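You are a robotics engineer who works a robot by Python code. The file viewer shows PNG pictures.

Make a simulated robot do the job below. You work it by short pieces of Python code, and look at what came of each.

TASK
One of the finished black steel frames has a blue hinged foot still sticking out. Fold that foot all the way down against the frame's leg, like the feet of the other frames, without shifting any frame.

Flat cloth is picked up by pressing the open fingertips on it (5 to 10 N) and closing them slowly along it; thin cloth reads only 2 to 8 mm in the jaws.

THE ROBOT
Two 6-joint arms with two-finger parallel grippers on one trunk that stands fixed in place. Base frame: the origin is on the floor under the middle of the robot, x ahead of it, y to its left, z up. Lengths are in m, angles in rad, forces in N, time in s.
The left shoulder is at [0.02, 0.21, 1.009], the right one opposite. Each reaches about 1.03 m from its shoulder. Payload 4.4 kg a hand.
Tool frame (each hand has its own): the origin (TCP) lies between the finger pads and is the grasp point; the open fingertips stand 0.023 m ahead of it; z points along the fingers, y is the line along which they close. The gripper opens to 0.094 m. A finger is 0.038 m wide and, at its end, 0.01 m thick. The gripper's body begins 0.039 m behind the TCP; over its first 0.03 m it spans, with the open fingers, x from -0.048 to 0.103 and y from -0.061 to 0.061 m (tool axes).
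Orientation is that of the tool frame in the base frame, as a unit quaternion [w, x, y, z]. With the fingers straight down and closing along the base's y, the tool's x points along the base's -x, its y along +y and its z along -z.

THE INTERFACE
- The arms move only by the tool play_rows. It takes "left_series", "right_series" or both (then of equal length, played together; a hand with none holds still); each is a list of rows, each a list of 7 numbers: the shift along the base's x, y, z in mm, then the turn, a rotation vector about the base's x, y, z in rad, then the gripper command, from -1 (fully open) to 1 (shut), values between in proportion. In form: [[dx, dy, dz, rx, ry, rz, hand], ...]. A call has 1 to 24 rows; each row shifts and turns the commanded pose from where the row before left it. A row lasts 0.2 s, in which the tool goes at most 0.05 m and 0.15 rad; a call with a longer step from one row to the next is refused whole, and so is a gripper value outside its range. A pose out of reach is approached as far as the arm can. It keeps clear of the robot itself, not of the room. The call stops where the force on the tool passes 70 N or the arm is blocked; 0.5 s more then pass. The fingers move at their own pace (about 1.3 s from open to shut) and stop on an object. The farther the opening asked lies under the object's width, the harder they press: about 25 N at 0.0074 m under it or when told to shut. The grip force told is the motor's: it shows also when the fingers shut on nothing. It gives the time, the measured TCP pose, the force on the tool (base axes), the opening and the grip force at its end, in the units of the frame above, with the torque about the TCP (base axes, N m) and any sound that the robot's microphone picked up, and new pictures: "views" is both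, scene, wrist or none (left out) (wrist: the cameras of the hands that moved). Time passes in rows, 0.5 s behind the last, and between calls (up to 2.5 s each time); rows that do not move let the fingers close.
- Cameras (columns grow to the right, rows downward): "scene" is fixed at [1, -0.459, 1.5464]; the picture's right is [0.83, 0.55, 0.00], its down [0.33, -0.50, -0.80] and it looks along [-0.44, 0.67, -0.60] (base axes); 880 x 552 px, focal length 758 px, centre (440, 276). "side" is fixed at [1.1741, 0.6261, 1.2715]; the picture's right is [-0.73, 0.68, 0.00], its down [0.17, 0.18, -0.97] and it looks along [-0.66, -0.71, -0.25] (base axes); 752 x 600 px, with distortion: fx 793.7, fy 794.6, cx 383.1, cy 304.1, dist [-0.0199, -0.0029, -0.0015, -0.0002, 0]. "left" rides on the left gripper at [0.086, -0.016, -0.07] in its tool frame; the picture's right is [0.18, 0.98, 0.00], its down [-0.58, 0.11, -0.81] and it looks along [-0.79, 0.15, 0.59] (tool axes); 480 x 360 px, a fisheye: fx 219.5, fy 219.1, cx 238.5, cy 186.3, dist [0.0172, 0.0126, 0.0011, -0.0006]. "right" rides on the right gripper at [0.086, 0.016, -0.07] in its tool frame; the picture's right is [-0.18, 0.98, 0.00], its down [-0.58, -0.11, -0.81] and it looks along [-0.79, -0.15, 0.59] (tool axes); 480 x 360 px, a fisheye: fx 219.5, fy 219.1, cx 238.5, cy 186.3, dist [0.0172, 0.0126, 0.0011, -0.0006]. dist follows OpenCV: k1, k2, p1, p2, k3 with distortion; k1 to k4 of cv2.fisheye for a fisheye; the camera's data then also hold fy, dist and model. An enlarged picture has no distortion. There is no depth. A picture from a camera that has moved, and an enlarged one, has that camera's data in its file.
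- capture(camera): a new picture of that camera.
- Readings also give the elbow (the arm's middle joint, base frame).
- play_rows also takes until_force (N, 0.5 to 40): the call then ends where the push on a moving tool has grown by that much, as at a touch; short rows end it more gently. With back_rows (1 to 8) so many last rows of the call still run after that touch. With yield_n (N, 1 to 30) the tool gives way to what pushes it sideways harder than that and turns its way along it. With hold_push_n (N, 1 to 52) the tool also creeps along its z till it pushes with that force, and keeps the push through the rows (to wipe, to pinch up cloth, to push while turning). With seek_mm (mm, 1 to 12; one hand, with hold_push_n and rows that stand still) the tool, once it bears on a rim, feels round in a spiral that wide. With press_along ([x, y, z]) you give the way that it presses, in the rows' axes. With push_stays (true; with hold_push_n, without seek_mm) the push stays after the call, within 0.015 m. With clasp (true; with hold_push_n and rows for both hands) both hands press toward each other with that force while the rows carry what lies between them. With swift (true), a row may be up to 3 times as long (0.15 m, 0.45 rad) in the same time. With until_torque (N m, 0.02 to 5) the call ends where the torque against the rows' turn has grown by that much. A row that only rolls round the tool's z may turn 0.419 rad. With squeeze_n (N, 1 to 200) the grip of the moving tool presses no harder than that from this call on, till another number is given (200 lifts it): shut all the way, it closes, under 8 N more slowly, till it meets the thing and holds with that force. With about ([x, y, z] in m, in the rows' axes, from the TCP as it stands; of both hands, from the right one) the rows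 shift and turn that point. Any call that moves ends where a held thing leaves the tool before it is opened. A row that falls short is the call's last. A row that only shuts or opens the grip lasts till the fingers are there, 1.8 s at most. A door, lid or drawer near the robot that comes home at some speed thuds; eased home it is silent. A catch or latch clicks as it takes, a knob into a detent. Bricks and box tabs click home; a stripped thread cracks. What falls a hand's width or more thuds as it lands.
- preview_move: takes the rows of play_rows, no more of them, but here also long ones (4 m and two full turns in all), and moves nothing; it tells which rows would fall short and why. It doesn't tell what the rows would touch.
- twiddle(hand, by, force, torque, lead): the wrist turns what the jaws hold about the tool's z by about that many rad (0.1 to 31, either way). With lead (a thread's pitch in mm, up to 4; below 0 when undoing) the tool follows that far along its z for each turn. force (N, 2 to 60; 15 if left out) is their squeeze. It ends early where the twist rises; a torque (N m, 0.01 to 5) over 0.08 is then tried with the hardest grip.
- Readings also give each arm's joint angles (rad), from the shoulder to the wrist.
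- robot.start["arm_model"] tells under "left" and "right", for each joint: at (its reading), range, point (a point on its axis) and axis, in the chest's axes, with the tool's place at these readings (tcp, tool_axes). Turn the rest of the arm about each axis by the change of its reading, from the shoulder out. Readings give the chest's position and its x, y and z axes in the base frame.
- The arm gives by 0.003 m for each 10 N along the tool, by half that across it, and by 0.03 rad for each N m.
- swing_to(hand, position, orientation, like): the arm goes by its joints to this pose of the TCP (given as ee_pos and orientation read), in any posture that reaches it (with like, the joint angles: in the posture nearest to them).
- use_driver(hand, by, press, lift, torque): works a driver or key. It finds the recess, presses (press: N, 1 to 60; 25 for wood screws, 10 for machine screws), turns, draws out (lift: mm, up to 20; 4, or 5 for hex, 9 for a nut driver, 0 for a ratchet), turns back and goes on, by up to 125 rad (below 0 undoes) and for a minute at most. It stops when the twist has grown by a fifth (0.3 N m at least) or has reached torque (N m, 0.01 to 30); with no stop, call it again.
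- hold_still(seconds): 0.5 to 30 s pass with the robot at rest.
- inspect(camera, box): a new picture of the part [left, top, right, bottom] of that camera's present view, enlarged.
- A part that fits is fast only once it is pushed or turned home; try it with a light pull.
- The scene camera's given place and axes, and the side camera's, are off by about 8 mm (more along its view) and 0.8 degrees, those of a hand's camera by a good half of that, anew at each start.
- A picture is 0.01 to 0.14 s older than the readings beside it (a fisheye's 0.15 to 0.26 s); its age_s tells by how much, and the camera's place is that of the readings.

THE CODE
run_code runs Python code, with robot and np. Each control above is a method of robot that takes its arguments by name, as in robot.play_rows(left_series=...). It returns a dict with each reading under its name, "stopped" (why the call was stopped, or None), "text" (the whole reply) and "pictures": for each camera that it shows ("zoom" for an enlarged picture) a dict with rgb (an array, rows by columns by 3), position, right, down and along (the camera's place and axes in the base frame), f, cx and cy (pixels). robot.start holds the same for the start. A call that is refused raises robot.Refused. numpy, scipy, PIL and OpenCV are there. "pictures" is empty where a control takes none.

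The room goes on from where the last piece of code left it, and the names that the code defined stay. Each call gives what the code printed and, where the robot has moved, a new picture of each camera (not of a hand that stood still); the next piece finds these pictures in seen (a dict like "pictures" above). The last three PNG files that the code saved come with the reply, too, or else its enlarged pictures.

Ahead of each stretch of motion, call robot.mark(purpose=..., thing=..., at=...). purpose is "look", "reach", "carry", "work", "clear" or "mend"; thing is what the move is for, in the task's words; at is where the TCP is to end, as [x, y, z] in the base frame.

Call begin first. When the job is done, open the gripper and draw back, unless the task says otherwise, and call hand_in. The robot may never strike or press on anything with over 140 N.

Request:
begin()

```text
The code runs in /workdir/runs/start0.
time: 0.0
left_ee_pos: [0.5117, 0.2522, 1.2081]
left_orientation: [0.001, 0.001, 1.0, 0.0]
left_force: [-0.2, 0.3, 0.4]
left_ft_torque: [-0.01, 0.0, -0.03]
left_grip_width: 0.0941
left_grip_force: 0.0
left_joint angles: [-0.312, 0.188, 0.0, 1.777, -0.346, 1.302, 0.428]
left_elbow: [0.1403, 0.3274, 1.448]
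right_ee_pos: [0.6657, -0.2191, 1.2131]
right_orientation: [0.0, -0.001, 1.0, 0.0]
right_force: [-0.4, 0.0, 0.3]
right_ft_torque: [-0.02, 0.0, -0.01]
right_grip_width: 0.0941
right_grip_force: 0.1
right_joint angles: [-0.288, 0.546, 0.0, 1.237, -0.337, 1.466, 0.342]
right_elbow: [0.2896, -0.2634, 1.3885]
chest position: [0.0007, 0.0007, 1.0087]
chest axes: [[1.0, 0.0, 0.0], [0.0, 1.0, 0.0], [0.0, 0.0, 1.0]]
at 0 s; pictures: scene, right, left, side
```

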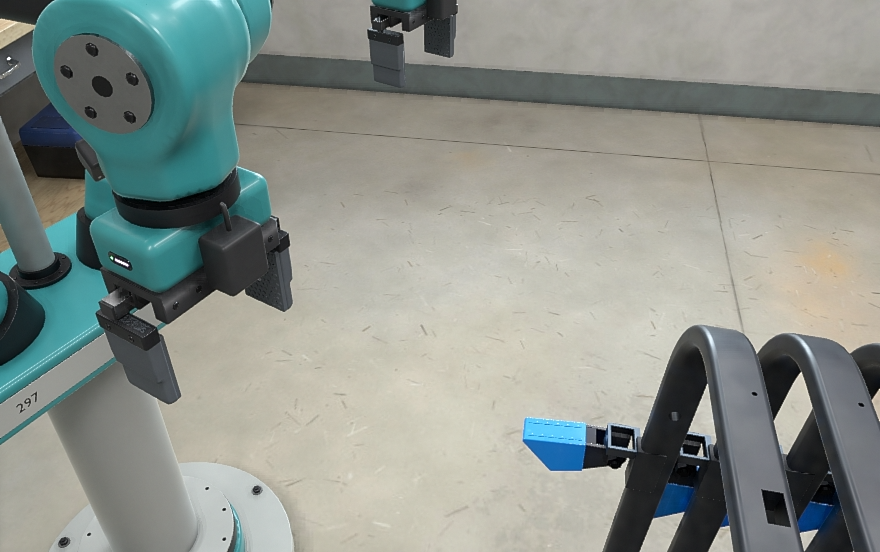

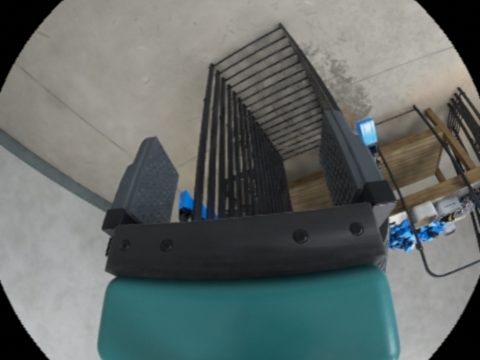

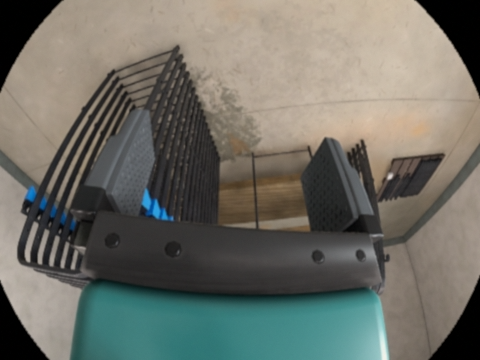

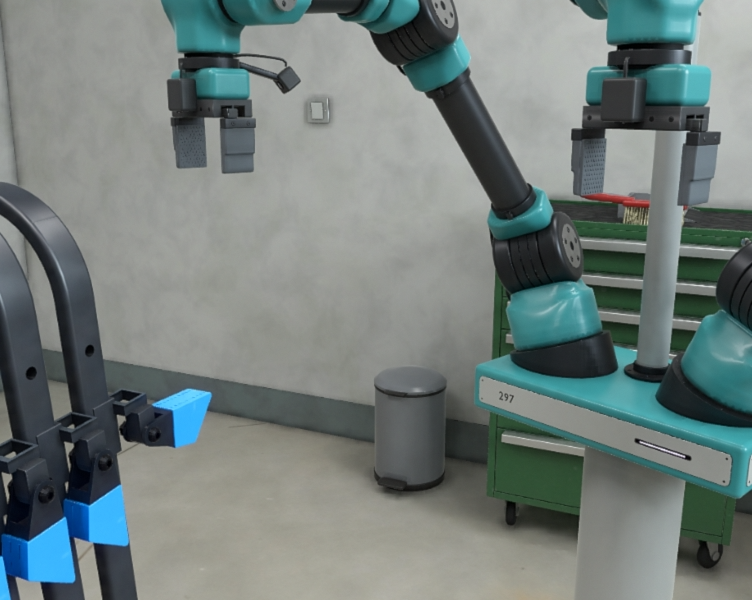

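```python
import json
print(robot.start.keys())
print({k:(v if k!='rgb' else v.shape) for k,v in robot.start['pictures']['scene'].items()})
print({k:(v if k!='rgb' else v.shape) for k,v in robot.start['pictures']['side'].items()})
print(robot.start['arm_model'])
z1=robot.inspect(camera='scene',box=[500,380,740,540])
z2=robot.inspect(camera='side',box=[40,350,240,560])
print(z1['text']); print(z2['text'])
```

```text
dict_keys(['stopped', 'text', 'time', 'left_ee_pos', 'left_orientation', 'left_force', 'left_ft_torque', 'left_grip_width', 'left_grip_force', 'left_joint angles', 'left_elbow', 'right_ee_pos', 'right_orientation', 'right_force', 'right_ft_torque', 'right_grip_width', 'right_grip_force', 'right_joint angles', 'right_elbow', 'chest position', 'chest axes', 'pictures', 'arm_model'])
{'position': array([ 1.    , -0.459 ,  1.5464]), 'right': array([0.8348, 0.5506, 0.    ]), 'down': array([ 0.3308, -0.5015, -0.7994]), 'along': array([-0.4401,  0.6673, -0.6008]), 'f': 758.3, 'cx': 440.0, 'cy': 276.0, 'age_s': 0.03, 'rgb': (552, 880, 3)}
{'position': array([1.1741, 0.6261, 1.2715]), 'right': array([-0.7342,  0.6789,  0.    ]), 'down': array([ 0.1697,  0.1835, -0.9683]), 'along': array([-0.6574, -0.7109, -0.2499]), 'f': 793.7, 'cx': 383.1, 'cy': 304.1, 'fy': 794.6, 'dist': array([-0.0199, -0.0029, -0.0015, -0.0002,  0.    ]), 'model': 'radial', 'age_s': 0.041, 'rgb': (600, 752, 3)}
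{'left': {'at': [-0.31294, 0.18902, 0.0, 1.77762, -0.34523, 1.30167, 0.42673], 'range': [[-2.25147, 2.25147], [-1.46608, 2.05949], [0.0, 0.0], [0.03491, 2.56563], [-2.86234, 2.86234], [-2.00713, 2.00713], [-3.00197, 3.00197]], 'point': [[0.02, 0.1484, -0.1677], [0.02, 0.2096, 0.0], [0.0451, 0.2492, 0.1322], [0.1419, 0.3274, 0.4377], [0.261, 0.2885, 0.4435], [0.5114, 0.2523, 0.3768], [0.5114, 0.2523, 0.3068]], 'axis': [[0.0, 0.3429, 0.9394], [0.3078, 0.8938, -0.3263], [0.0, 0.0, 0.0], [0.3078, 0.8938, -0.3263], [-0.8779, 0.399, 0.2649], [0.4138, 0.9104, 0.0], [-0.0009, 0.0004, 1.0]], 'slides': [False, False, False, False, False, False, False], 'tcp': [0.5115, 0.2522, 0.1998], 'tool_axes': [[-1.0, -0.0002, -0.0009], [-0.0002, 1.0, -0.0004], [0.0009, -0.0004, -1.0]]}, 'right': {'at': [-0.28746, 0.54699, 0.0, 1.23761, -0.33702, 1.46625, 0.34139], 'range': [[-2.25147, 2.25147], [-1.46608, 2.05949], [0.0, 0.0], [0.03491, 2.56563], [-2.86234, 2.86234], [-2.00713, 2.00713], [-3.00197, 3.00197]], 'point': [[0.02, -0.1484, -0.1677], [0.02, -0.2096, 0.0], [0.09, -0.2313, 0.1196], [0.2868, -0.2652, 0.3822], [0.4062, -0.2371, 0.4083], [0.6659, -0.2198, 0.3821], [0.6659, -0.2198, 0.3121]], 'axis': [[0.0, 0.3429, -0.9394], [-0.2835, 0.9008, 0.3288], [0.0, 0.0, 0.0], [-0.2835, 0.9008, 0.3288], [0.9372, 0.333, -0.1043], [-0.3348, 0.9423, 0.0], [0.0001, 0.0, -1.0]], 'slides': [False, False, False, False, False, False, False], 'tcp': [0.6659, -0.2198, 0.2051], 'tool_axes': [[-1.0, -0.0001, -0.0001], [-0.0001, 1.0, 0.0], [0.0001, 0.0, -1.0]]}}
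3.45 times; it has an f, cx and cy of its own
2.83 times; it has an f, cx and cy of its own
at 0 s; pictures: 002_zoom.png, 003_zoom.png
```

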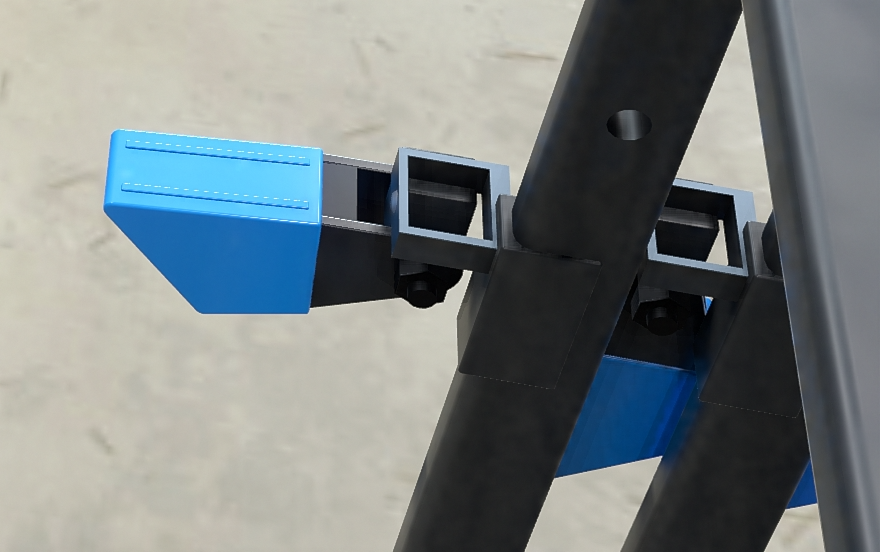

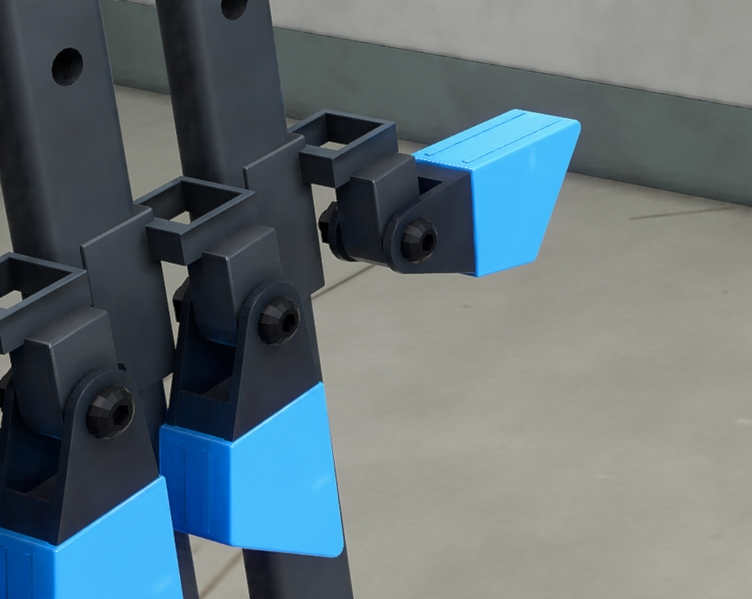

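```python
z3=robot.inspect(camera='scene',box=[510,390,670,490])
z4=robot.inspect(camera='side',box=[95,370,225,474])
z5=robot.inspect(camera='side',box=[0,420,150,600])
for z in (z1,z2,z3,z4,z5):
    print({k:(v if k!='rgb' else v.shape) for k,v in z['pictures']['zoom'].items()})
```

```text
{'position': array([ 1.    , -0.459 ,  1.5464]), 'right': array([0.8348, 0.5506, 0.    ]), 'down': array([ 0.3308, -0.5015, -0.7994]), 'along': array([-0.4401,  0.6673, -0.6008]), 'f': 2616.1, 'cx': -181.0, 'cy': -358.8, 'age_s': 0.03, 'rgb': (552, 880, 3)}
{'position': array([1.1741, 0.6261, 1.2715]), 'right': array([-0.7342,  0.6789,  0.    ]), 'down': array([ 0.1697,  0.1835, -0.9683]), 'along': array([-0.6574, -0.7109, -0.2499]), 'f': 2245.2, 'cx': 1067.0, 'cy': -130.1, 'age_s': 0.041, 'rgb': (599, 752, 3)}
{'position': array([ 1.    , -0.459 ,  1.5464]), 'right': array([0.8348, 0.5506, 0.    ]), 'down': array([ 0.3308, -0.5015, -0.7994]), 'along': array([-0.4401,  0.6673, -0.6008]), 'f': 4170.7, 'cx': -385.0, 'cy': -626.0, 'age_s': 0.03, 'rgb': (552, 880, 3)}
{'position': array([1.1741, 0.6261, 1.2715]), 'right': array([-0.7342,  0.6789,  0.    ]), 'down': array([ 0.1697,  0.1835, -0.9683]), 'along': array([-0.6574, -0.7109, -0.2499]), 'f': 4539.7, 'cx': 1655.8, 'cy': -377.2, 'age_s': 0.041, 'rgb': (599, 752, 3)}
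{'position': array([1.1741, 0.6261, 1.2715]), 'right': array([-0.7342,  0.6789,  0.    ]), 'down': array([ 0.1697,  0.1835, -0.9683]), 'along': array([-0.6574, -0.7109, -0.2499]), 'f': 2605.2, 'cx': 1273.5, 'cy': -381.4, 'age_s': 0.041, 'rgb': (599, 752, 3)}
at 0 s; pictures: 004_zoom.png, 005_zoom.png, 006_zoom.png
```

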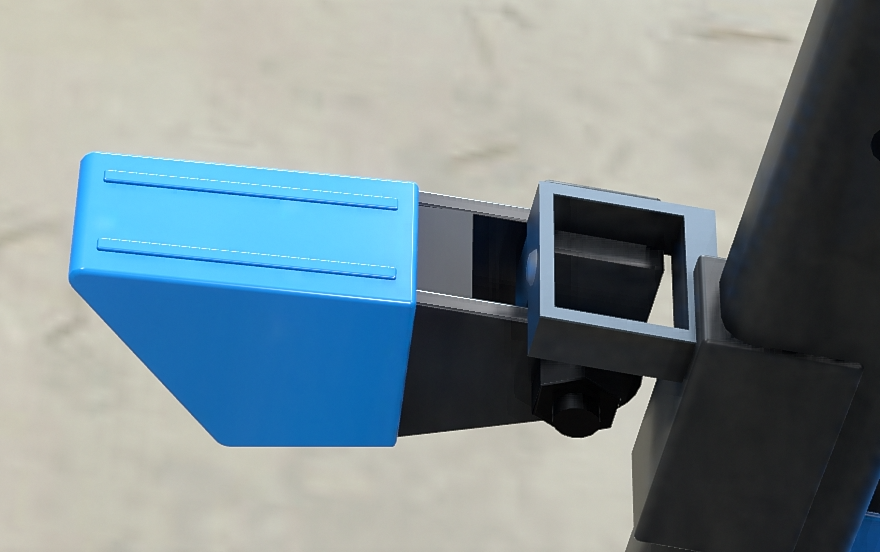

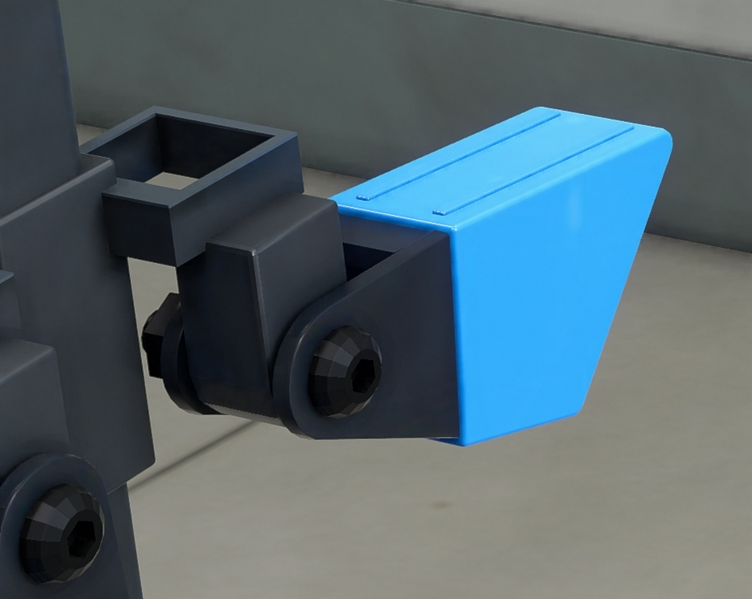

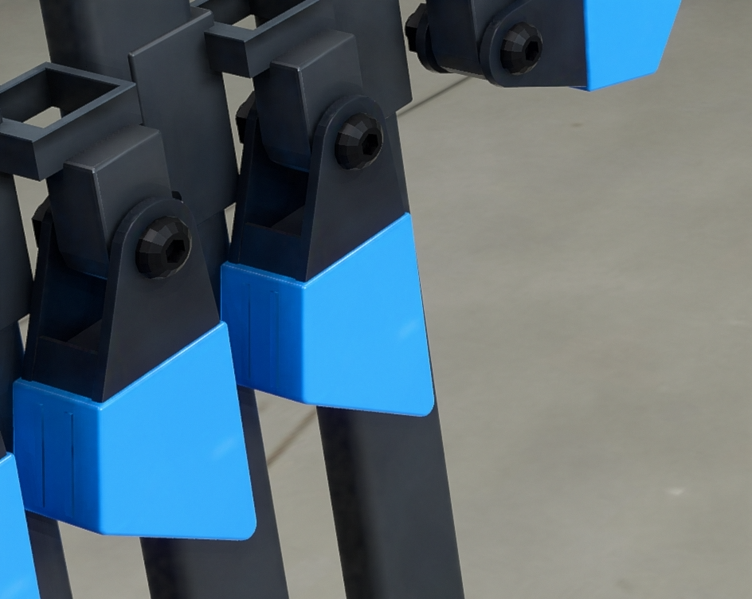

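```python
def ray(p,u,v):
    d=p['right']*(u-p['cx'])/p['f']+p['down']*(v-p['cy'])/p.get('fy',p['f'])+p['along']
    return np.array(p['position']),d/np.linalg.norm(d)
def tri(*rs):
    A=np.zeros((3,3));b=np.zeros(3)
    for o,d in rs:
        M=np.eye(3)-np.outer(d,d);A+=M;b+=M@o
    x=np.linalg.solve(A,b)
    return x,[np.linalg.norm(np.cross(x-o,d)) for o,d in rs]
S=z3['pictures']['zoom'];D=z4['pictures']['zoom']
pts={'top_in_+y':((417,183),(455,226)),'top_out_+y':((86,153),(670,130)),'top_out_-y':((70,272),(540,107)),
'r+_in':((398,201),(438,211)),'r+_out':((106,172),(632,126)),'r-_in':((396,269),(362,196)),'r-_out':((99,240),(556,114)),
'sq_-x+y':((540,182),(297,133)),'sq_-x-y':((540,317),(157,106)),'sq_+x+y':((715,210),(170,208)),
'sqi_-x+y':((555,196),(275,137)),'sqi_-x-y':((554,307),(158,115))}
P={}
for k,(a,b) in pts.items():
    x,e=tri(ray(S,*a),ray(D,*b));P[k]=x;print(k,x.round(4),np.round(e,4))
```

```text
top_in_+y [0.8553 0.0166 1.0082] [0.0088 0.0088]
top_out_+y [ 0.804  -0.0062  1.005 ] [0.0089 0.0089]
top_out_-y [ 0.8144 -0.0306  1.0047] [0.0089 0.0089]
r+_in [0.8547 0.0104 1.0088] [0.009 0.009]
r+_out [ 0.8094 -0.0091  1.0062] [0.0089 0.0089]
r-_in [ 0.8607 -0.0031  1.0088] [0.0089 0.0089]
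r-_out [ 0.8156 -0.0229  1.006 ] [0.009 0.009]
sq_-x+y [0.8774 0.0109 1.0275] [0.0087 0.0087]
sq_-x-y [ 0.8883 -0.0145  1.0271] [0.0082 0.0082]
sq_+x+y [0.9034 0.023  1.0256] [0.0087 0.0087]
sqi_-x+y [0.8805 0.0098 1.0272] [0.0086 0.0086]
sqi_-x-y [ 0.8895 -0.0113  1.0269] [0.0084 0.0084]
at 0 s; pictures: none, as the robot has not moved
```

```python
g1=robot.inspect(camera='scene',box=[60,200,340,420])
g2=robot.inspect(camera='scene',box=[340,0,490,100])
g3=robot.inspect(camera='side',box=[150,90,280,194])
```

```text
at 0 s; pictures: 007_zoom.png, 008_zoom.png, 009_zoom.png
```

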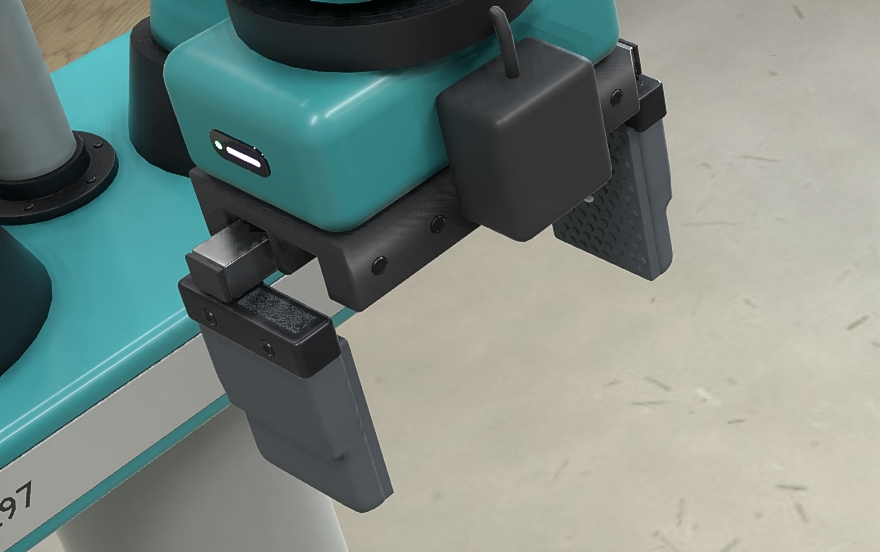

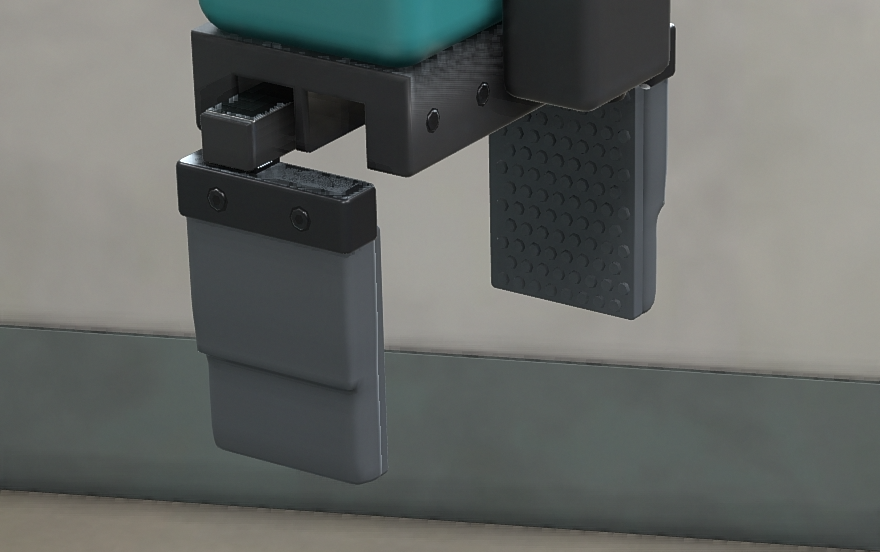

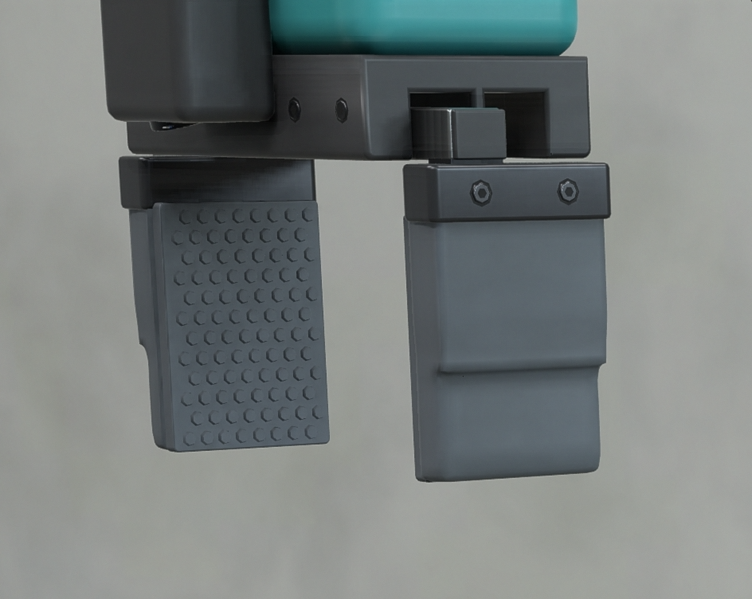

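```python
g4=robot.inspect(camera='side',box=[560,100,730,236])
h1=robot.inspect(camera='right',box=[330,95,410,175])
h2=robot.inspect(camera='right',box=[150,10,390,230])
```

```text
at 0 s; pictures: 010_zoom.png, 011_zoom.png, 012_zoom.png
```

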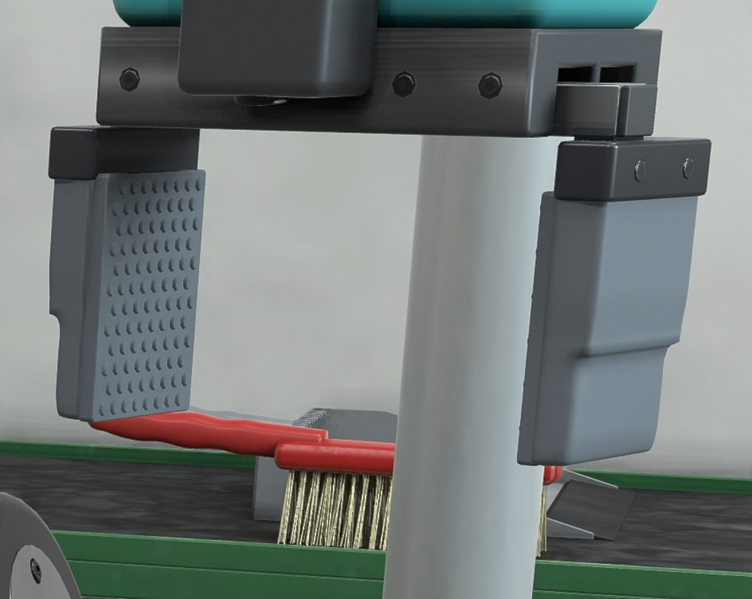

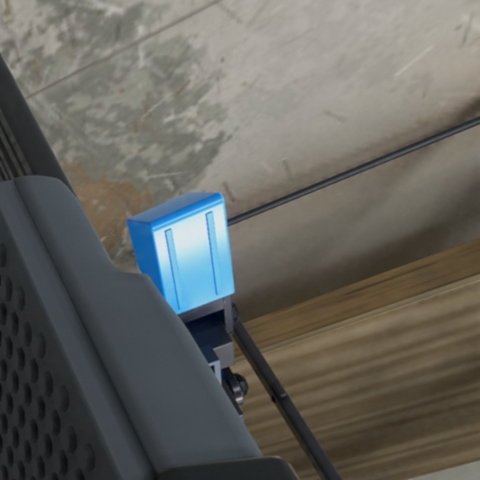

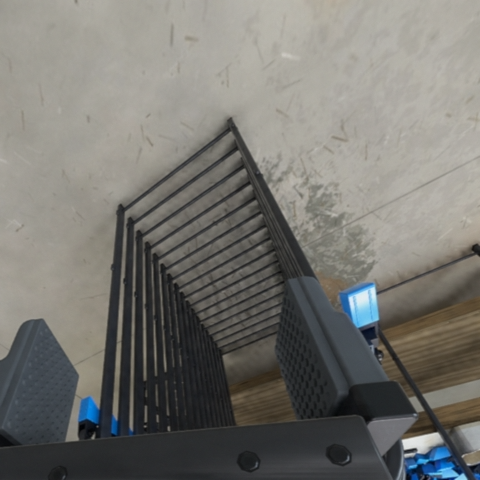

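```python
from scipy.optimize import least_squares
from scipy.spatial.transform import Rotation as Rot
st=robot.start
def Rq(q): return Rot.from_quat([q[1],q[2],q[3],q[0]])
def tip(h,sx,sy):
    return np.array(st[h+'_ee_pos'])+Rq(st[h+'_orientation']).apply([-sx*0.019,sy*0.047,0.023])
Z=lambda g:g['pictures']['zoom']
known=[(0,Z(g1),tip('right',1,1),(651,281)),(0,Z(g1),tip('right',-1,1),(555,236)),(0,Z(g1),tip('right',1,-1),(394,494)),
(0,Z(g2),tip('left',1,1),(634,320)),(0,Z(g2),tip('left',-1,1),(492,287)),(0,Z(g2),tip('left',1,-1),(387,472)),
(1,Z(g3),tip('right',1,-1),(175,451)),(1,Z(g3),tip('right',-1,-1),(329,444)),(1,Z(g3),tip('right',1,1),(415,480)),
(1,Z(g4),tip('left',1,-1),(95,421)),(1,Z(g4),tip('left',-1,-1),(189,410)),(1,Z(g4),tip('left',1,1),(517,463))]
def corr(p,c):
    q=dict(p);r=Rot.from_rotvec(c[3:6])
    q['position']=np.array(p['position'])+c[:3]
    for k in('right','down','along'):q[k]=r.apply(p[k])
    return q
def proj(p,X):
    d=np.array(X)-p['position'];z=d@p['along']
    return np.array([p['cx']+p['f']*(d@p['right'])/z,p['cy']+p.get('fy',p['f'])*(d@p['down'])/z])
names=list(pts)
def res(v):
    C=[v[:6],v[6:12]];r=[]
    for i,p,X,uv in known:
        q=corr(p,C[i]);dist=np.linalg.norm(X-q['position'])
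        r+=list((proj(q,X)-uv)/p['f']*dist/0.0007)
    for j,k in enumerate(names):
        X=v[12+3*j:15+3*j]
        r+=list((proj(corr(S,C[0]),X)-pts[k][0])/3);r+=list((proj(corr(D,C[1]),X)-pts[k][1])/3)
    for c in C: r+=list(c[:3]/0.006)+list(c[3:]/0.009)
    return np.array(r)
v0=np.r_[np.zeros(12),np.concatenate([P[k] for k in names])]
sol=least_squares(res,v0);v=sol.x
C0,C1=v[:6],v[6:12]
print(C0.round(4),C1.round(4));print(res(v0)[:24].round(1));print(res(v).round(1))
cov=np.linalg.inv(sol.jac.T@sol.jac)
for j,k in enumerate(names):
    P[k]=v[12+3*j:15+3*j];print(k,P[k].round(4),np.sqrt(np.diag(cov)[12+3*j:15+3*j]).round(4))
h3=robot.inspect(camera='right',box=[160,165,240,245])
h4=robot.inspect(camera='left',box=[0,140,200,290])
h5=robot.inspect(camera='scene',box=[560,300,880,552])
```

```text
[-0.0023  0.0016 -0.0071 -0.0129 -0.0063 -0.017 ] [-0.0001 -0.0054 -0.0021 -0.0009  0.0042 -0.0059]
[ 9.6 15.7  9.7 15.8 10.9 10.7 19.7 30.5 20.1 30.2 19.7 26.7  5.4 -1.5
  6.1 -2.5  3.9 -1.4  0.5 -1.7  1.9 -2.5 -2.  -1.8]
[-0.3  0.8 -1.6  0.7  1.1 -1.3  0.1  0.4 -0.7 -0.1  1.3 -0.4 -0.2  0.3
  0.6 -0.5 -0.5  0.2  0.2  0.3  1.4 -0.3 -1.4  0.1 -0.1 -0.2 -0.2  0.1
 -0.1 -0.2 -0.2  0.1  0.2  0.3  0.3 -0.2  0.2  0.2  0.2 -0.1 -0.1 -0.1
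 -0.1  0.1  0.2  0.3  0.3 -0.2  0.2  0.3  0.3 -0.2 -0.  -0.  -0.   0.
 -0.3 -0.4 -0.4  0.3  0.2  0.2  0.2 -0.1 -0.1 -0.2 -0.2  0.1 -0.1 -0.1
 -0.1  0.1 -0.4  0.3 -1.2 -1.4 -0.7 -1.9 -0.  -0.9 -0.4 -0.1  0.5 -0.7]
top_in_+y [0.8583 0.0108 1.0039] [0.0013 0.0016 0.0012]
top_out_+y [ 0.8073 -0.0105  1.0008] [0.0013 0.0014 0.001 ]
top_out_-y [ 0.8173 -0.0351  1.0009] [0.0012 0.0014 0.001 ]
r+_in [0.8577 0.0047 1.0046] [0.0013 0.0016 0.0012]
r+_out [ 0.8126 -0.0135  1.0021] [0.0013 0.0014 0.001 ]
r-_in [ 0.8634 -0.009   1.0047] [0.0013 0.0016 0.0012]
r-_out [ 0.8186 -0.0274  1.002 ] [0.0013 0.0014 0.001 ]
sq_-x+y [0.8801 0.0046 1.0232] [0.0013 0.0017 0.0013]
sq_-x-y [ 0.8906 -0.021   1.0231] [0.0013 0.0017 0.0013]
sq_+x+y [0.9059 0.0158 1.0213] [0.0014 0.0019 0.0014]
sqi_-x+y [0.8832 0.0034 1.023 ] [0.0013 0.0017 0.0013]
sqi_-x-y [ 0.8918 -0.0179  1.0229] [0.0013 0.0017 0.0013]
at 0 s; pictures: 013_zoom.png, 014_zoom.png, 015_zoom.png
```

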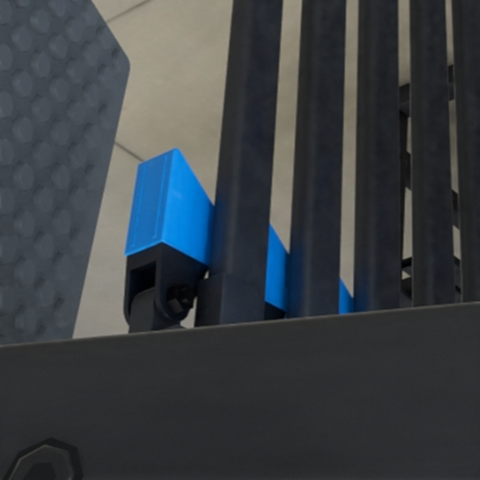

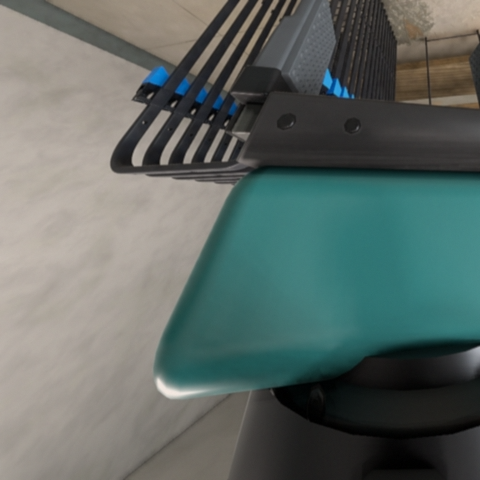

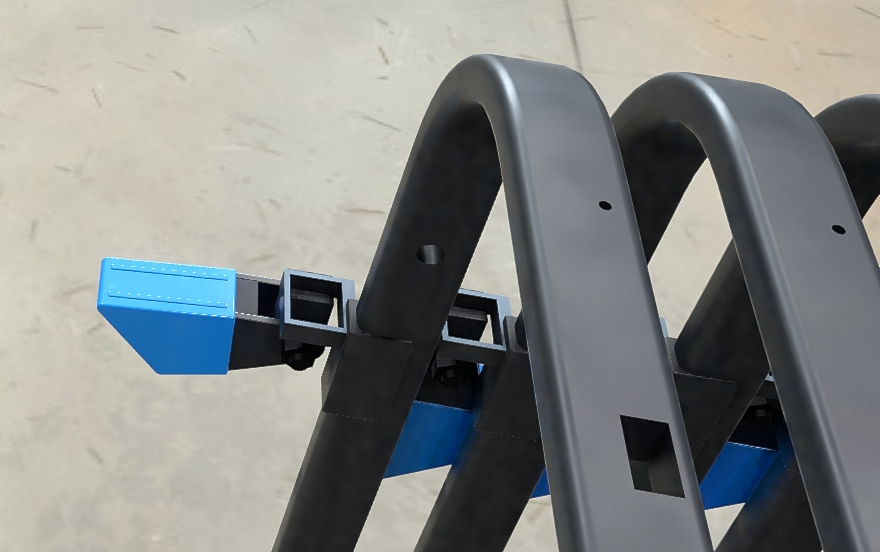

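```python
Sc=corr(S,C0);Dc=corr(D,C1);D5=corr(Z(z5),C1);D2=corr(Z(z2),C1);S1=corr(Z(z1),C0)
a=(P['top_out_+y']-P['top_in_+y'])+(P['r+_out']-P['r+_in'])+(P['r-_out']-P['r-_in'])+(P['sq_-x+y']-P['sq_+x+y'])
print('yaw from lengthwise',np.degrees(np.arctan2(-a[1],-a[0])))
b=(P['top_out_+y']-P['top_out_-y'])+(P['r+_in']-P['r-_in'])+(P['r+_out']-P['r-_out'])+(P['sq_-x+y']-P['sq_-x-y'])+(P['sqi_-x+y']-P['sqi_-x-y'])
print('yaw from crosswise',np.degrees(np.arctan2(-b[0],b[1])), b)
yaw=np.radians(22.7)
F=np.array([np.cos(yaw),np.sin(yaw),0]);N=np.array([-np.sin(yaw),np.cos(yaw),0]);UP=np.array([0,0,1.])
B=np.array([F,N,UP])
for k in P: print(k,(B@P[k]).round(4))
def onN(p,uv,n):
    o,d=ray(p,*uv);t=(n-o@N)/(d@N);return B@(o+t*d)
# hinge: two rays crossing the axis
o1,d1=ray(Dc,365,373);o2,d2=ray(Sc,574,413)
A=np.array([[d1@F,-d2@F],[d1[2],-d2[2]]]);t=np.linalg.solve(A,[(o2-o1)@F,(o2-o1)[2]])
print('bolt head',B@(o1+t[0]*d1),'bolt end',B@(o2+t[1]*d2))
npl=(B@P['top_in_+y'])[1];nmi=(B@P['top_out_-y'])[1]
for nm,uv in dict(top_in=(455,226),top_out=(672,130),bot_out=(581,413),bot_in=(464,446),boltbase=(337,370)).items(): print(nm,onN(Dc,uv,npl).round(4))
for nm,uv in dict(top_in=(414,302),top_out=(68,275),bot_out=(222,446),bot_in=(396,446)).items(): print('scene',nm,onN(Sc,uv,nmi).round(4))
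for nm,uv in dict(long_in=(409,212),long_out=(435,416),short_out=(304,402),short_in=(305,284),boltbase=(354,140)).items(): print('f2',nm,onN(D5,uv,npl).round(4))
for nm,uv in dict(long_in=(225,321),long_out=(258,540),short_out=(101,534),short_in=(102,405),boltbase=(160,246)).items(): print('f3',nm,onN(D5,uv,npl).round(4))
```

```text
yaw from lengthwise 22.518662628748455
yaw from crosswise 22.34340432959531 [-0.04076969  0.09919267  0.00012934]
top_in_+y [ 0.796  -0.3213  1.0039]
top_out_+y [ 0.7407 -0.3212  1.0008]
top_out_-y [ 0.7404 -0.3478  1.0009]
r+_in [ 0.793  -0.3267  1.0046]
r+_out [ 0.7445 -0.3261  1.0021]
r-_in [ 0.793  -0.3415  1.0047]
r-_out [ 0.7446 -0.3412  1.002 ]
sq_-x+y [ 0.8137 -0.3354  1.0232]
sq_-x-y [ 0.8135 -0.3631  1.0231]
sq_+x+y [ 0.8418 -0.335   1.0213]
sqi_-x+y [ 0.8161 -0.3377  1.023 ]
sqi_-x-y [ 0.8158 -0.3606  1.0229]
bolt head [ 0.82338816 -0.31706769  0.99105293] bolt end [ 0.82338816 -0.35485206  0.99105293]
top_in [ 0.7958 -0.3213  1.0039]
top_out [ 0.7399 -0.3213  1.0006]
bot_out [ 0.768  -0.3213  0.9612]
bot_in [ 0.7971 -0.3213  0.9675]
boltbase [ 0.8246 -0.3213  0.9913]
scene top_in [ 0.796  -0.3478  1.0047]
scene top_out [ 0.7401 -0.3478  1.0002]
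scene bot_out [ 0.7687 -0.3478  0.9618]
scene bot_in [ 0.7972 -0.3478  0.968 ]
f2 long_in [ 0.8679 -0.3213  0.9641]
f2 long_out [ 0.865  -0.3213  0.9054]
f2 short_out [ 0.9073 -0.3213  0.9325]
f2 short_in [ 0.9034 -0.3213  0.9618]
f2 boltbase [ 0.8838 -0.3213  0.9906]
f3 long_in [ 0.928  -0.3213  0.9646]
f3 long_out [ 0.9252 -0.3213  0.9059]
f3 short_out [ 0.9675 -0.3213  0.9331]
f3 short_in [ 0.9633 -0.3213  0.9624]
f3 boltbase [ 0.9435 -0.3213  0.991 ]
at 0 s; pictures: none, as the robot has not moved
```

```python
HF,HN,HZ=0.8237,-0.3345,0.9911
H=B.T@np.array([HF,HN,HZ]);print(H)
rr=lambda t:-np.cos(t)*F-np.sin(t)*UP
mm=lambda t:-np.sin(t)*F+np.cos(t)*UP
TH0,TH1=np.radians(3.5),np.radians(87.3)
def phi(t): return np.radians(25)+(t-TH0)/(TH1-TH0)*np.radians(30)
def pose(t,gap=0.0):
    f=phi(t);x=rr(f);z=-mm(f)
    if f<=t: E=H+0.062*rr(t)+0.0153*mm(t)
    else: E=H+0.083*rr(t)+0.0153*mm(t)-0.021*x
    return E-0.023*z+0.019*x+gap*mm(t),Rot.from_matrix(np.array([x,N,z]).T)
def rows(p0,R0,ps,g):
    out=[]
    for i,(p,R) in enumerate(ps):
        gi=g[i] if hasattr(g,'__len__') else g
        out.append([float(v) for v in np.r_[(p-p0)*1000,(R*R0.inv()).as_rotvec(),gi]]);p0,R0=p,R
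    return out
p0=np.array(st['right_ee_pos']);R0=Rq(st['right_orientation'])
p1,R1=pose(TH0,0.018);print(p1,R1.as_quat())
n=11;ps=[]
ctrl=p1+np.array([0,0,0.07])-0.02*F
for i in range(1,n+1):
    s=i/n;s=s*s*(3-2*s)
    ps.append(((1-s)**2*p0+2*s*(1-s)*ctrl+s*s*p1,Rot.from_rotvec((R1*R0.inv()).as_rotvec()*s)*R0))
reach=rows(p0,R0,ps,1.0)
print(np.round(reach,3))
arc=[pose(t) for t in np.linspace(TH0,TH1+0.05,10)]
for p,R in arc: print((B@p).round(4))
print(robot.preview_move(right_series=reach+rows(p1,R1,arc,1.0))['text'])
```

```text
[0.8889802  0.00928182 0.9911    ]
[ 0.80338184 -0.02652475  1.04096118] [-0.19213683  0.95720287  0.04259571  0.21220677]
[[ 5.4990e+00  8.5150e+00 -4.7400e+00  2.0000e-03 -1.0000e-02  9.0000e-03
   1.0000e+00]
 [ 1.4518e+01  2.2361e+01 -1.2819e+01  6.0000e-03 -2.7000e-02  2.5000e-02
   1.0000e+00]
 [ 2.0160e+01  3.0718e+01 -1.8664e+01  8.0000e-03 -4.1000e-02  3.7000e-02
   1.0000e+00]
 [ 2.2385e+01  3.3516e+01 -2.2264e+01  1.0000e-02 -5.1000e-02  4.6000e-02
   1.0000e+00]
 [ 2.1647e+01  3.1549e+01 -2.3763e+01  1.1000e-02 -5.7000e-02  5.1000e-02
   1.0000e+00]
 [ 1.8723e+01  2.6188e+01 -2.3409e+01  1.2000e-02 -5.9000e-02  5.3000e-02
   1.0000e+00]
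 [ 1.4558e+01  1.9090e+01 -2.1503e+01  1.1000e-02 -5.7000e-02  5.1000e-02
   1.0000e+00]
 [ 1.0096e+01  1.1915e+01 -1.8345e+01  1.0000e-02 -5.1000e-02  4.6000e-02
   1.0000e+00]
 [ 6.1150e+00  6.0320e+00 -1.4186e+01  8.0000e-03 -4.1000e-02  3.7000e-02
   1.0000e+00]
 [ 3.0670e+00  2.2350e+00 -9.1670e+00  6.0000e-03 -2.7000e-02  2.5000e-02
   1.0000e+00]
 [ 9.1400e-01  4.5600e-01 -3.2780e+00  2.0000e-03 -1.0000e-02  9.0000e-03
   1.0000e+00]]
[ 0.732  -0.3345  1.023 ]
[ 0.7302 -0.3345  1.0083]
[ 0.7308 -0.3345  0.9937]
[ 0.7337 -0.3345  0.9795]
[ 0.7382 -0.3345  0.967 ]
[ 0.7437 -0.3345  0.9562]
[ 0.7508 -0.3345  0.9466]
[ 0.7591 -0.3345  0.9382]
[ 0.7686 -0.3345  0.9313]
[ 0.7789 -0.3345  0.9262]
right hand would fall short: row 21 (row 21: joint 4 at its end (1 is at the shoulder); short by 0.011 m and 0.087 rad; another posture of the arm reaches the last pose)
at 0 s; pictures: scene, side
```

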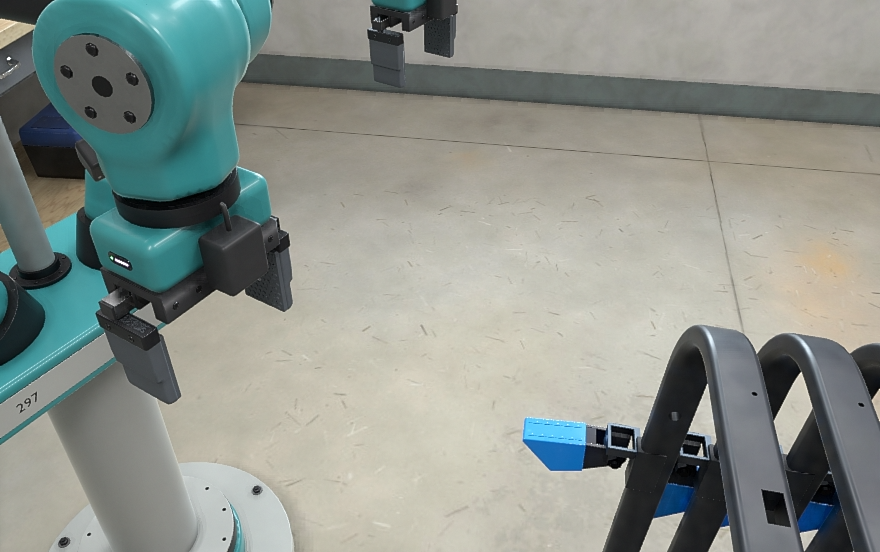

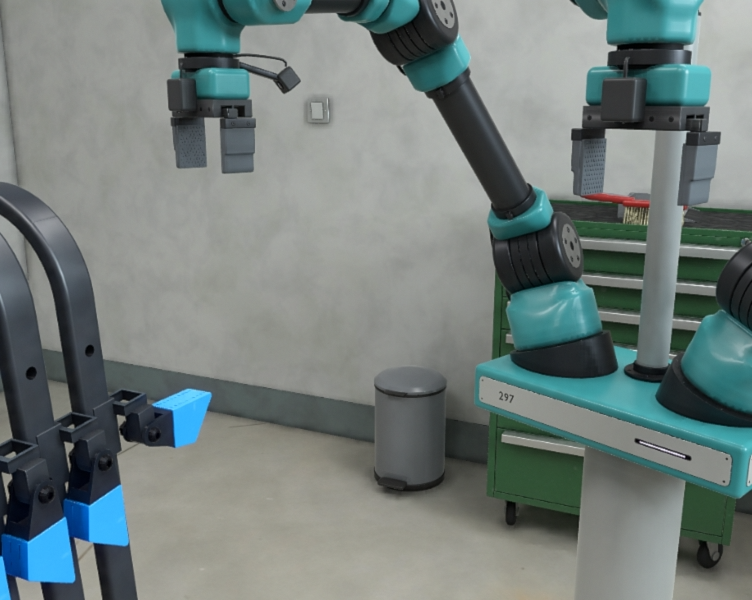

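```python
def fk(h,q):
    m=st['arm_model'][h];R=Rot.identity();t=np.zeros(3);els=[]
    for i in range(7):
        ax=np.array(m['axis'][i]);pt=np.array(m['point'][i])
        els.append(R.apply(pt)+t+st['chest position'])
        if np.linalg.norm(ax)<.5: continue
        r=Rot.from_rotvec(ax/np.linalg.norm(ax)*(q[i]-m['at'][i]))
        t=R.apply(pt-r.apply(pt))+t;R=R*r
    return R.apply(m['tcp'])+t+st['chest position'],R*Rot.from_matrix(np.array(m['tool_axes']).T),els
def ik(h,p,R,q0):
    def f(q):
        a,b,_=fk(h,q);return np.r_[a-p,0.2*(b*R.inv()).as_rotvec(),1e-3*q[2]]
    s=least_squares(f,q0);return s.x,np.linalg.norm(s.fun)
for f0,f1 in((25,55),(20,35),(15,35),(30,30)):
    def phi(t): return np.radians(f0)+(t-TH0)/(TH1-TH0)*np.radians(f1-f0)
    q=np.array(st['right_joint angles']);print(f0,f1)
    for t in np.linspace(TH0,TH1+0.05,6):
        p,R=pose(t);q,e=ik('right',p,R,q);print(round(np.degrees(t)),q.round(2),round(e,4))
```

```text
25 55
4 [-0.36  0.9   0.    1.26 -0.46  0.71  0.21] 0.0
21 [-0.34  0.89 -0.    1.41 -0.6   0.48  0.34] 0.0
38 [-0.3   0.89  0.    1.53 -0.95  0.27  0.66] 0.0
55 [-0.19  0.91 -0.    1.59 -1.93  0.13  1.56] 0.0
73 [-0.12  0.97 -0.    1.46 -2.81  0.08  2.37] 0.0
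90 [-0.11  1.03 -0.    1.28 -3.61  0.05  3.17] 0.0001
20 35
4 [-0.37  0.94 -0.    1.16 -0.41  0.85  0.16] 0.0
21 [-0.35  0.94 -0.    1.25 -0.46  0.71  0.2 ] 0.0
38 [-0.34  0.95  0.    1.3  -0.51  0.6   0.25] 0.0
55 [-0.33  0.97  0.    1.32 -0.57  0.5   0.3 ] 0.0
73 [-0.32  1.    0.    1.32 -0.63  0.43  0.36] 0.0
90 [-0.31  1.04 -0.    1.29 -0.69  0.37  0.4 ] 0.0
15 35
4 [-0.37  0.99  0.    1.05 -0.38  1.    0.12] 0.0
21 [-0.36  0.97 -0.    1.17 -0.42  0.83  0.16] 0.0
38 [-0.35  0.97 -0.    1.24 -0.47  0.68  0.21] 0.0
55 [-0.33  0.98  0.    1.29 -0.53  0.56  0.27] 0.0
73 [-0.32  1.    0.    1.3  -0.6   0.45  0.33] 0.0
90 [-0.31  1.03 -0.    1.29 -0.69  0.36  0.41] 0.0
30 30
4 [-0.36  0.87 -0.    1.35 -0.53  0.56  0.28] 0.0
21 [-0.34  0.89  0.    1.38 -0.57  0.51  0.31] 0.0
38 [-0.33  0.93 -0.    1.37 -0.59  0.49  0.33] 0.0
55 [-0.33  0.97 -0.    1.34 -0.59  0.48  0.32] 0.0
73 [-0.32  1.01 -0.    1.27 -0.56  0.5   0.29] 0.0
90 [-0.32  1.07  0.    1.17 -0.52  0.54  0.25] 0.0
at 0 s; pictures: none, as the robot has not moved
```

```python
def phi(t): return np.radians(20)+(t-TH0)/(TH1-TH0)*np.radians(18)
p1,R1=pose(TH0,0.015)
n=11;ps=[]
ctrl=p1+np.array([0,0,0.07])-0.02*F
for i in range(1,n+1):
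    s=i/n;s=s*s*(3-2*s)
    ps.append(((1-s)**2*p0+2*s*(1-s)*ctrl+s*s*p1,Rot.from_rotvec((R1*R0.inv()).as_rotvec()*s)*R0))
reach=rows(p0,R0,ps,1.0)
arc=[pose(t) for t in np.linspace(TH0,TH1+0.08,10)]
pv=robot.preview_move(right_series=reach+rows(p1,R1,arc,1.0))['text'];print(pv)
if 'would fall short' not in pv:
    robot.mark(purpose='reach',thing='blue hinged foot',at=[float(x) for x in p1])
    r=robot.play_rows(right_series=reach);print(r['text']);print(p1,R1.as_quat())
    k1=robot.inspect(camera='scene',box=[460,330,700,490])
    k2=robot.inspect(camera='side',box=[90,310,290,470])
```

```text
every row is in reach
time: 2.6
left_ee_pos: [0.5117, 0.2523, 1.208]
left_orientation: [0.001, 0.001, 1.0, 0.0]
left_force: [0.3, 0.8, 0.2]
left_ft_torque: [0.01, 0.02, -0.01]
left_grip_width: 0.0941
left_grip_force: 0.1
left_joint angles: [-0.312, 0.188, 0.0, 1.778, -0.346, 1.302, 0.428]
left_elbow: [0.1403, 0.3274, 1.448]
right_ee_pos: [0.8057, -0.0257, 1.0392]
right_orientation: [0.17, -0.192, 0.966, 0.032]
right_force: [0.0, 0.5, -1.0]
right_ft_torque: [0.02, -0.01, 0.03]
right_grip_width: 0.0
right_grip_force: 19.7
right_joint angles: [-0.375, 0.935, 0.0, 1.129, -0.4, 0.887, 0.15]
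right_elbow: [0.3935, -0.1536, 1.288]
right joints allow a turn about the tool's z of: [2.793, -3.142]
chest position: [0.0007, 0.0007, 1.0087]
chest axes: [[1.0, 0.0, 0.0], [0.0, 1.0, 0.0], [0.0, 0.0, 1.0]]
[ 0.80532256 -0.02571293  1.03857343] [-0.19381196  0.96554815  0.03417428  0.17025219]
at 3 s; pictures: scene, right, side, 020_zoom.png, 021_zoom.png
```

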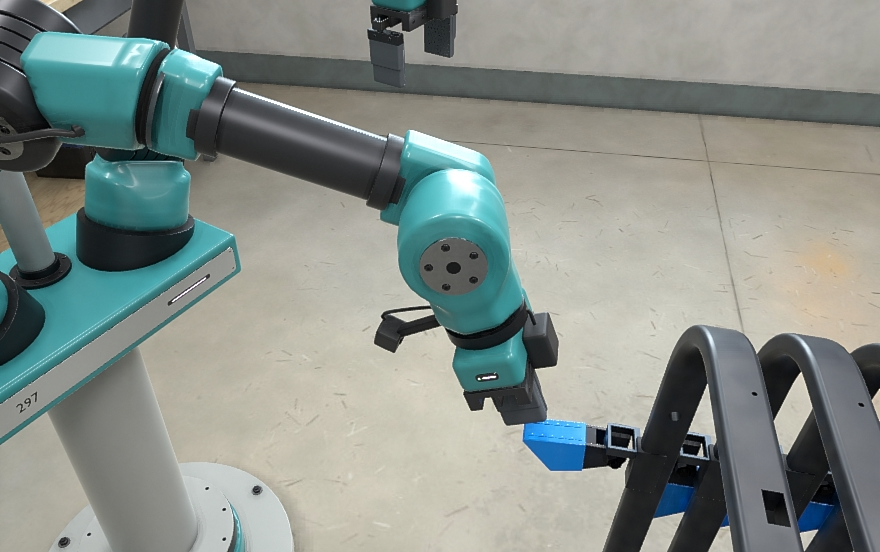

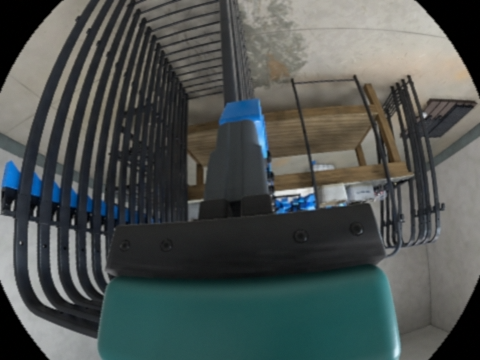

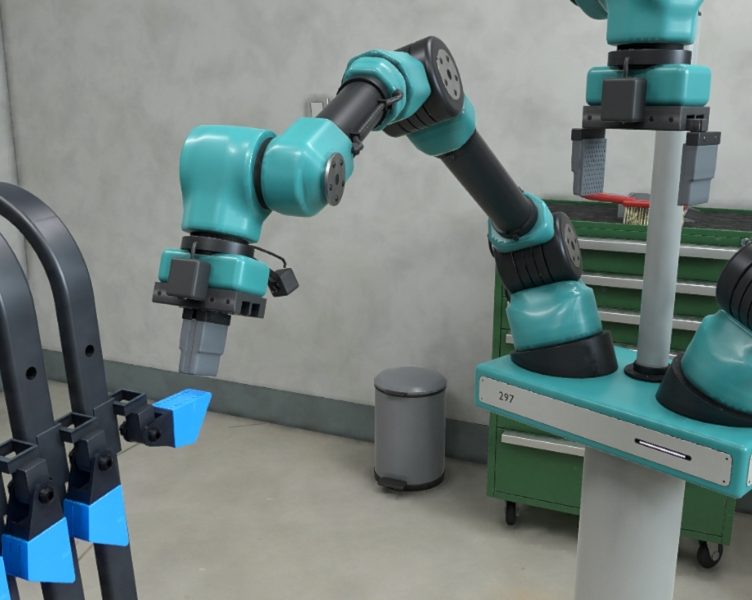

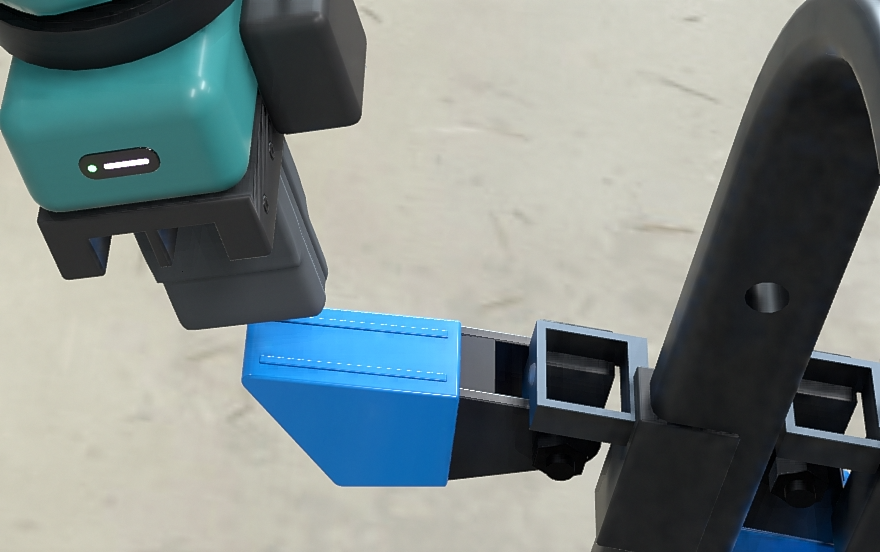

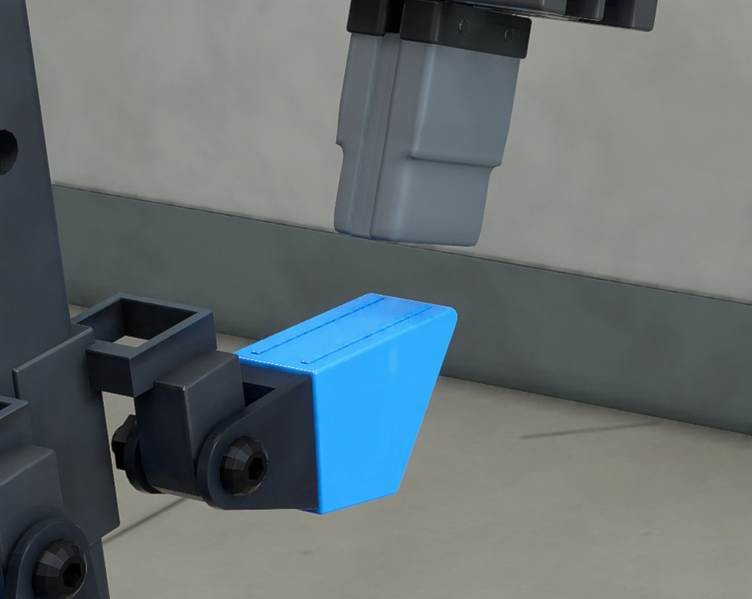

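```python
pc=np.array(r['right_ee_pos']);Rc=Rq(r['right_orientation'])
for nm,k,C in(('scene',k1,C0),('side',k2,C1)):
    q=corr(Z(k),C)
    for sx in(-1,1):
        for sy in(-1,0,1):
            print(nm,sx,sy,proj(q,pc+Rc.apply([sx*0.019,sy*0.01,0.023])).round(0))
    print(q['f'])
# reference pictures of the frames, for checking later that nothing has shifted
ref_scene=robot.inspect(camera='scene',box=[600,310,880,552])
ref_side=robot.inspect(camera='side',box=[0,170,220,600])
```

```text
scene -1 -1 [322. 319.]
scene -1 0 [324. 290.]
scene -1 1 [327. 262.]
scene 1 -1 [181. 334.]
scene 1 0 [185. 306.]
scene 1 1 [189. 278.]
2616.1
side -1 -1 [329. 231.]
side -1 0 [361. 237.]
side -1 1 [394. 242.]
side 1 -1 [419. 237.]
side 1 0 [451. 243.]
side 1 1 [482. 248.]
2958.4
at 3 s; pictures: 023_zoom.png, 024_zoom.png
```

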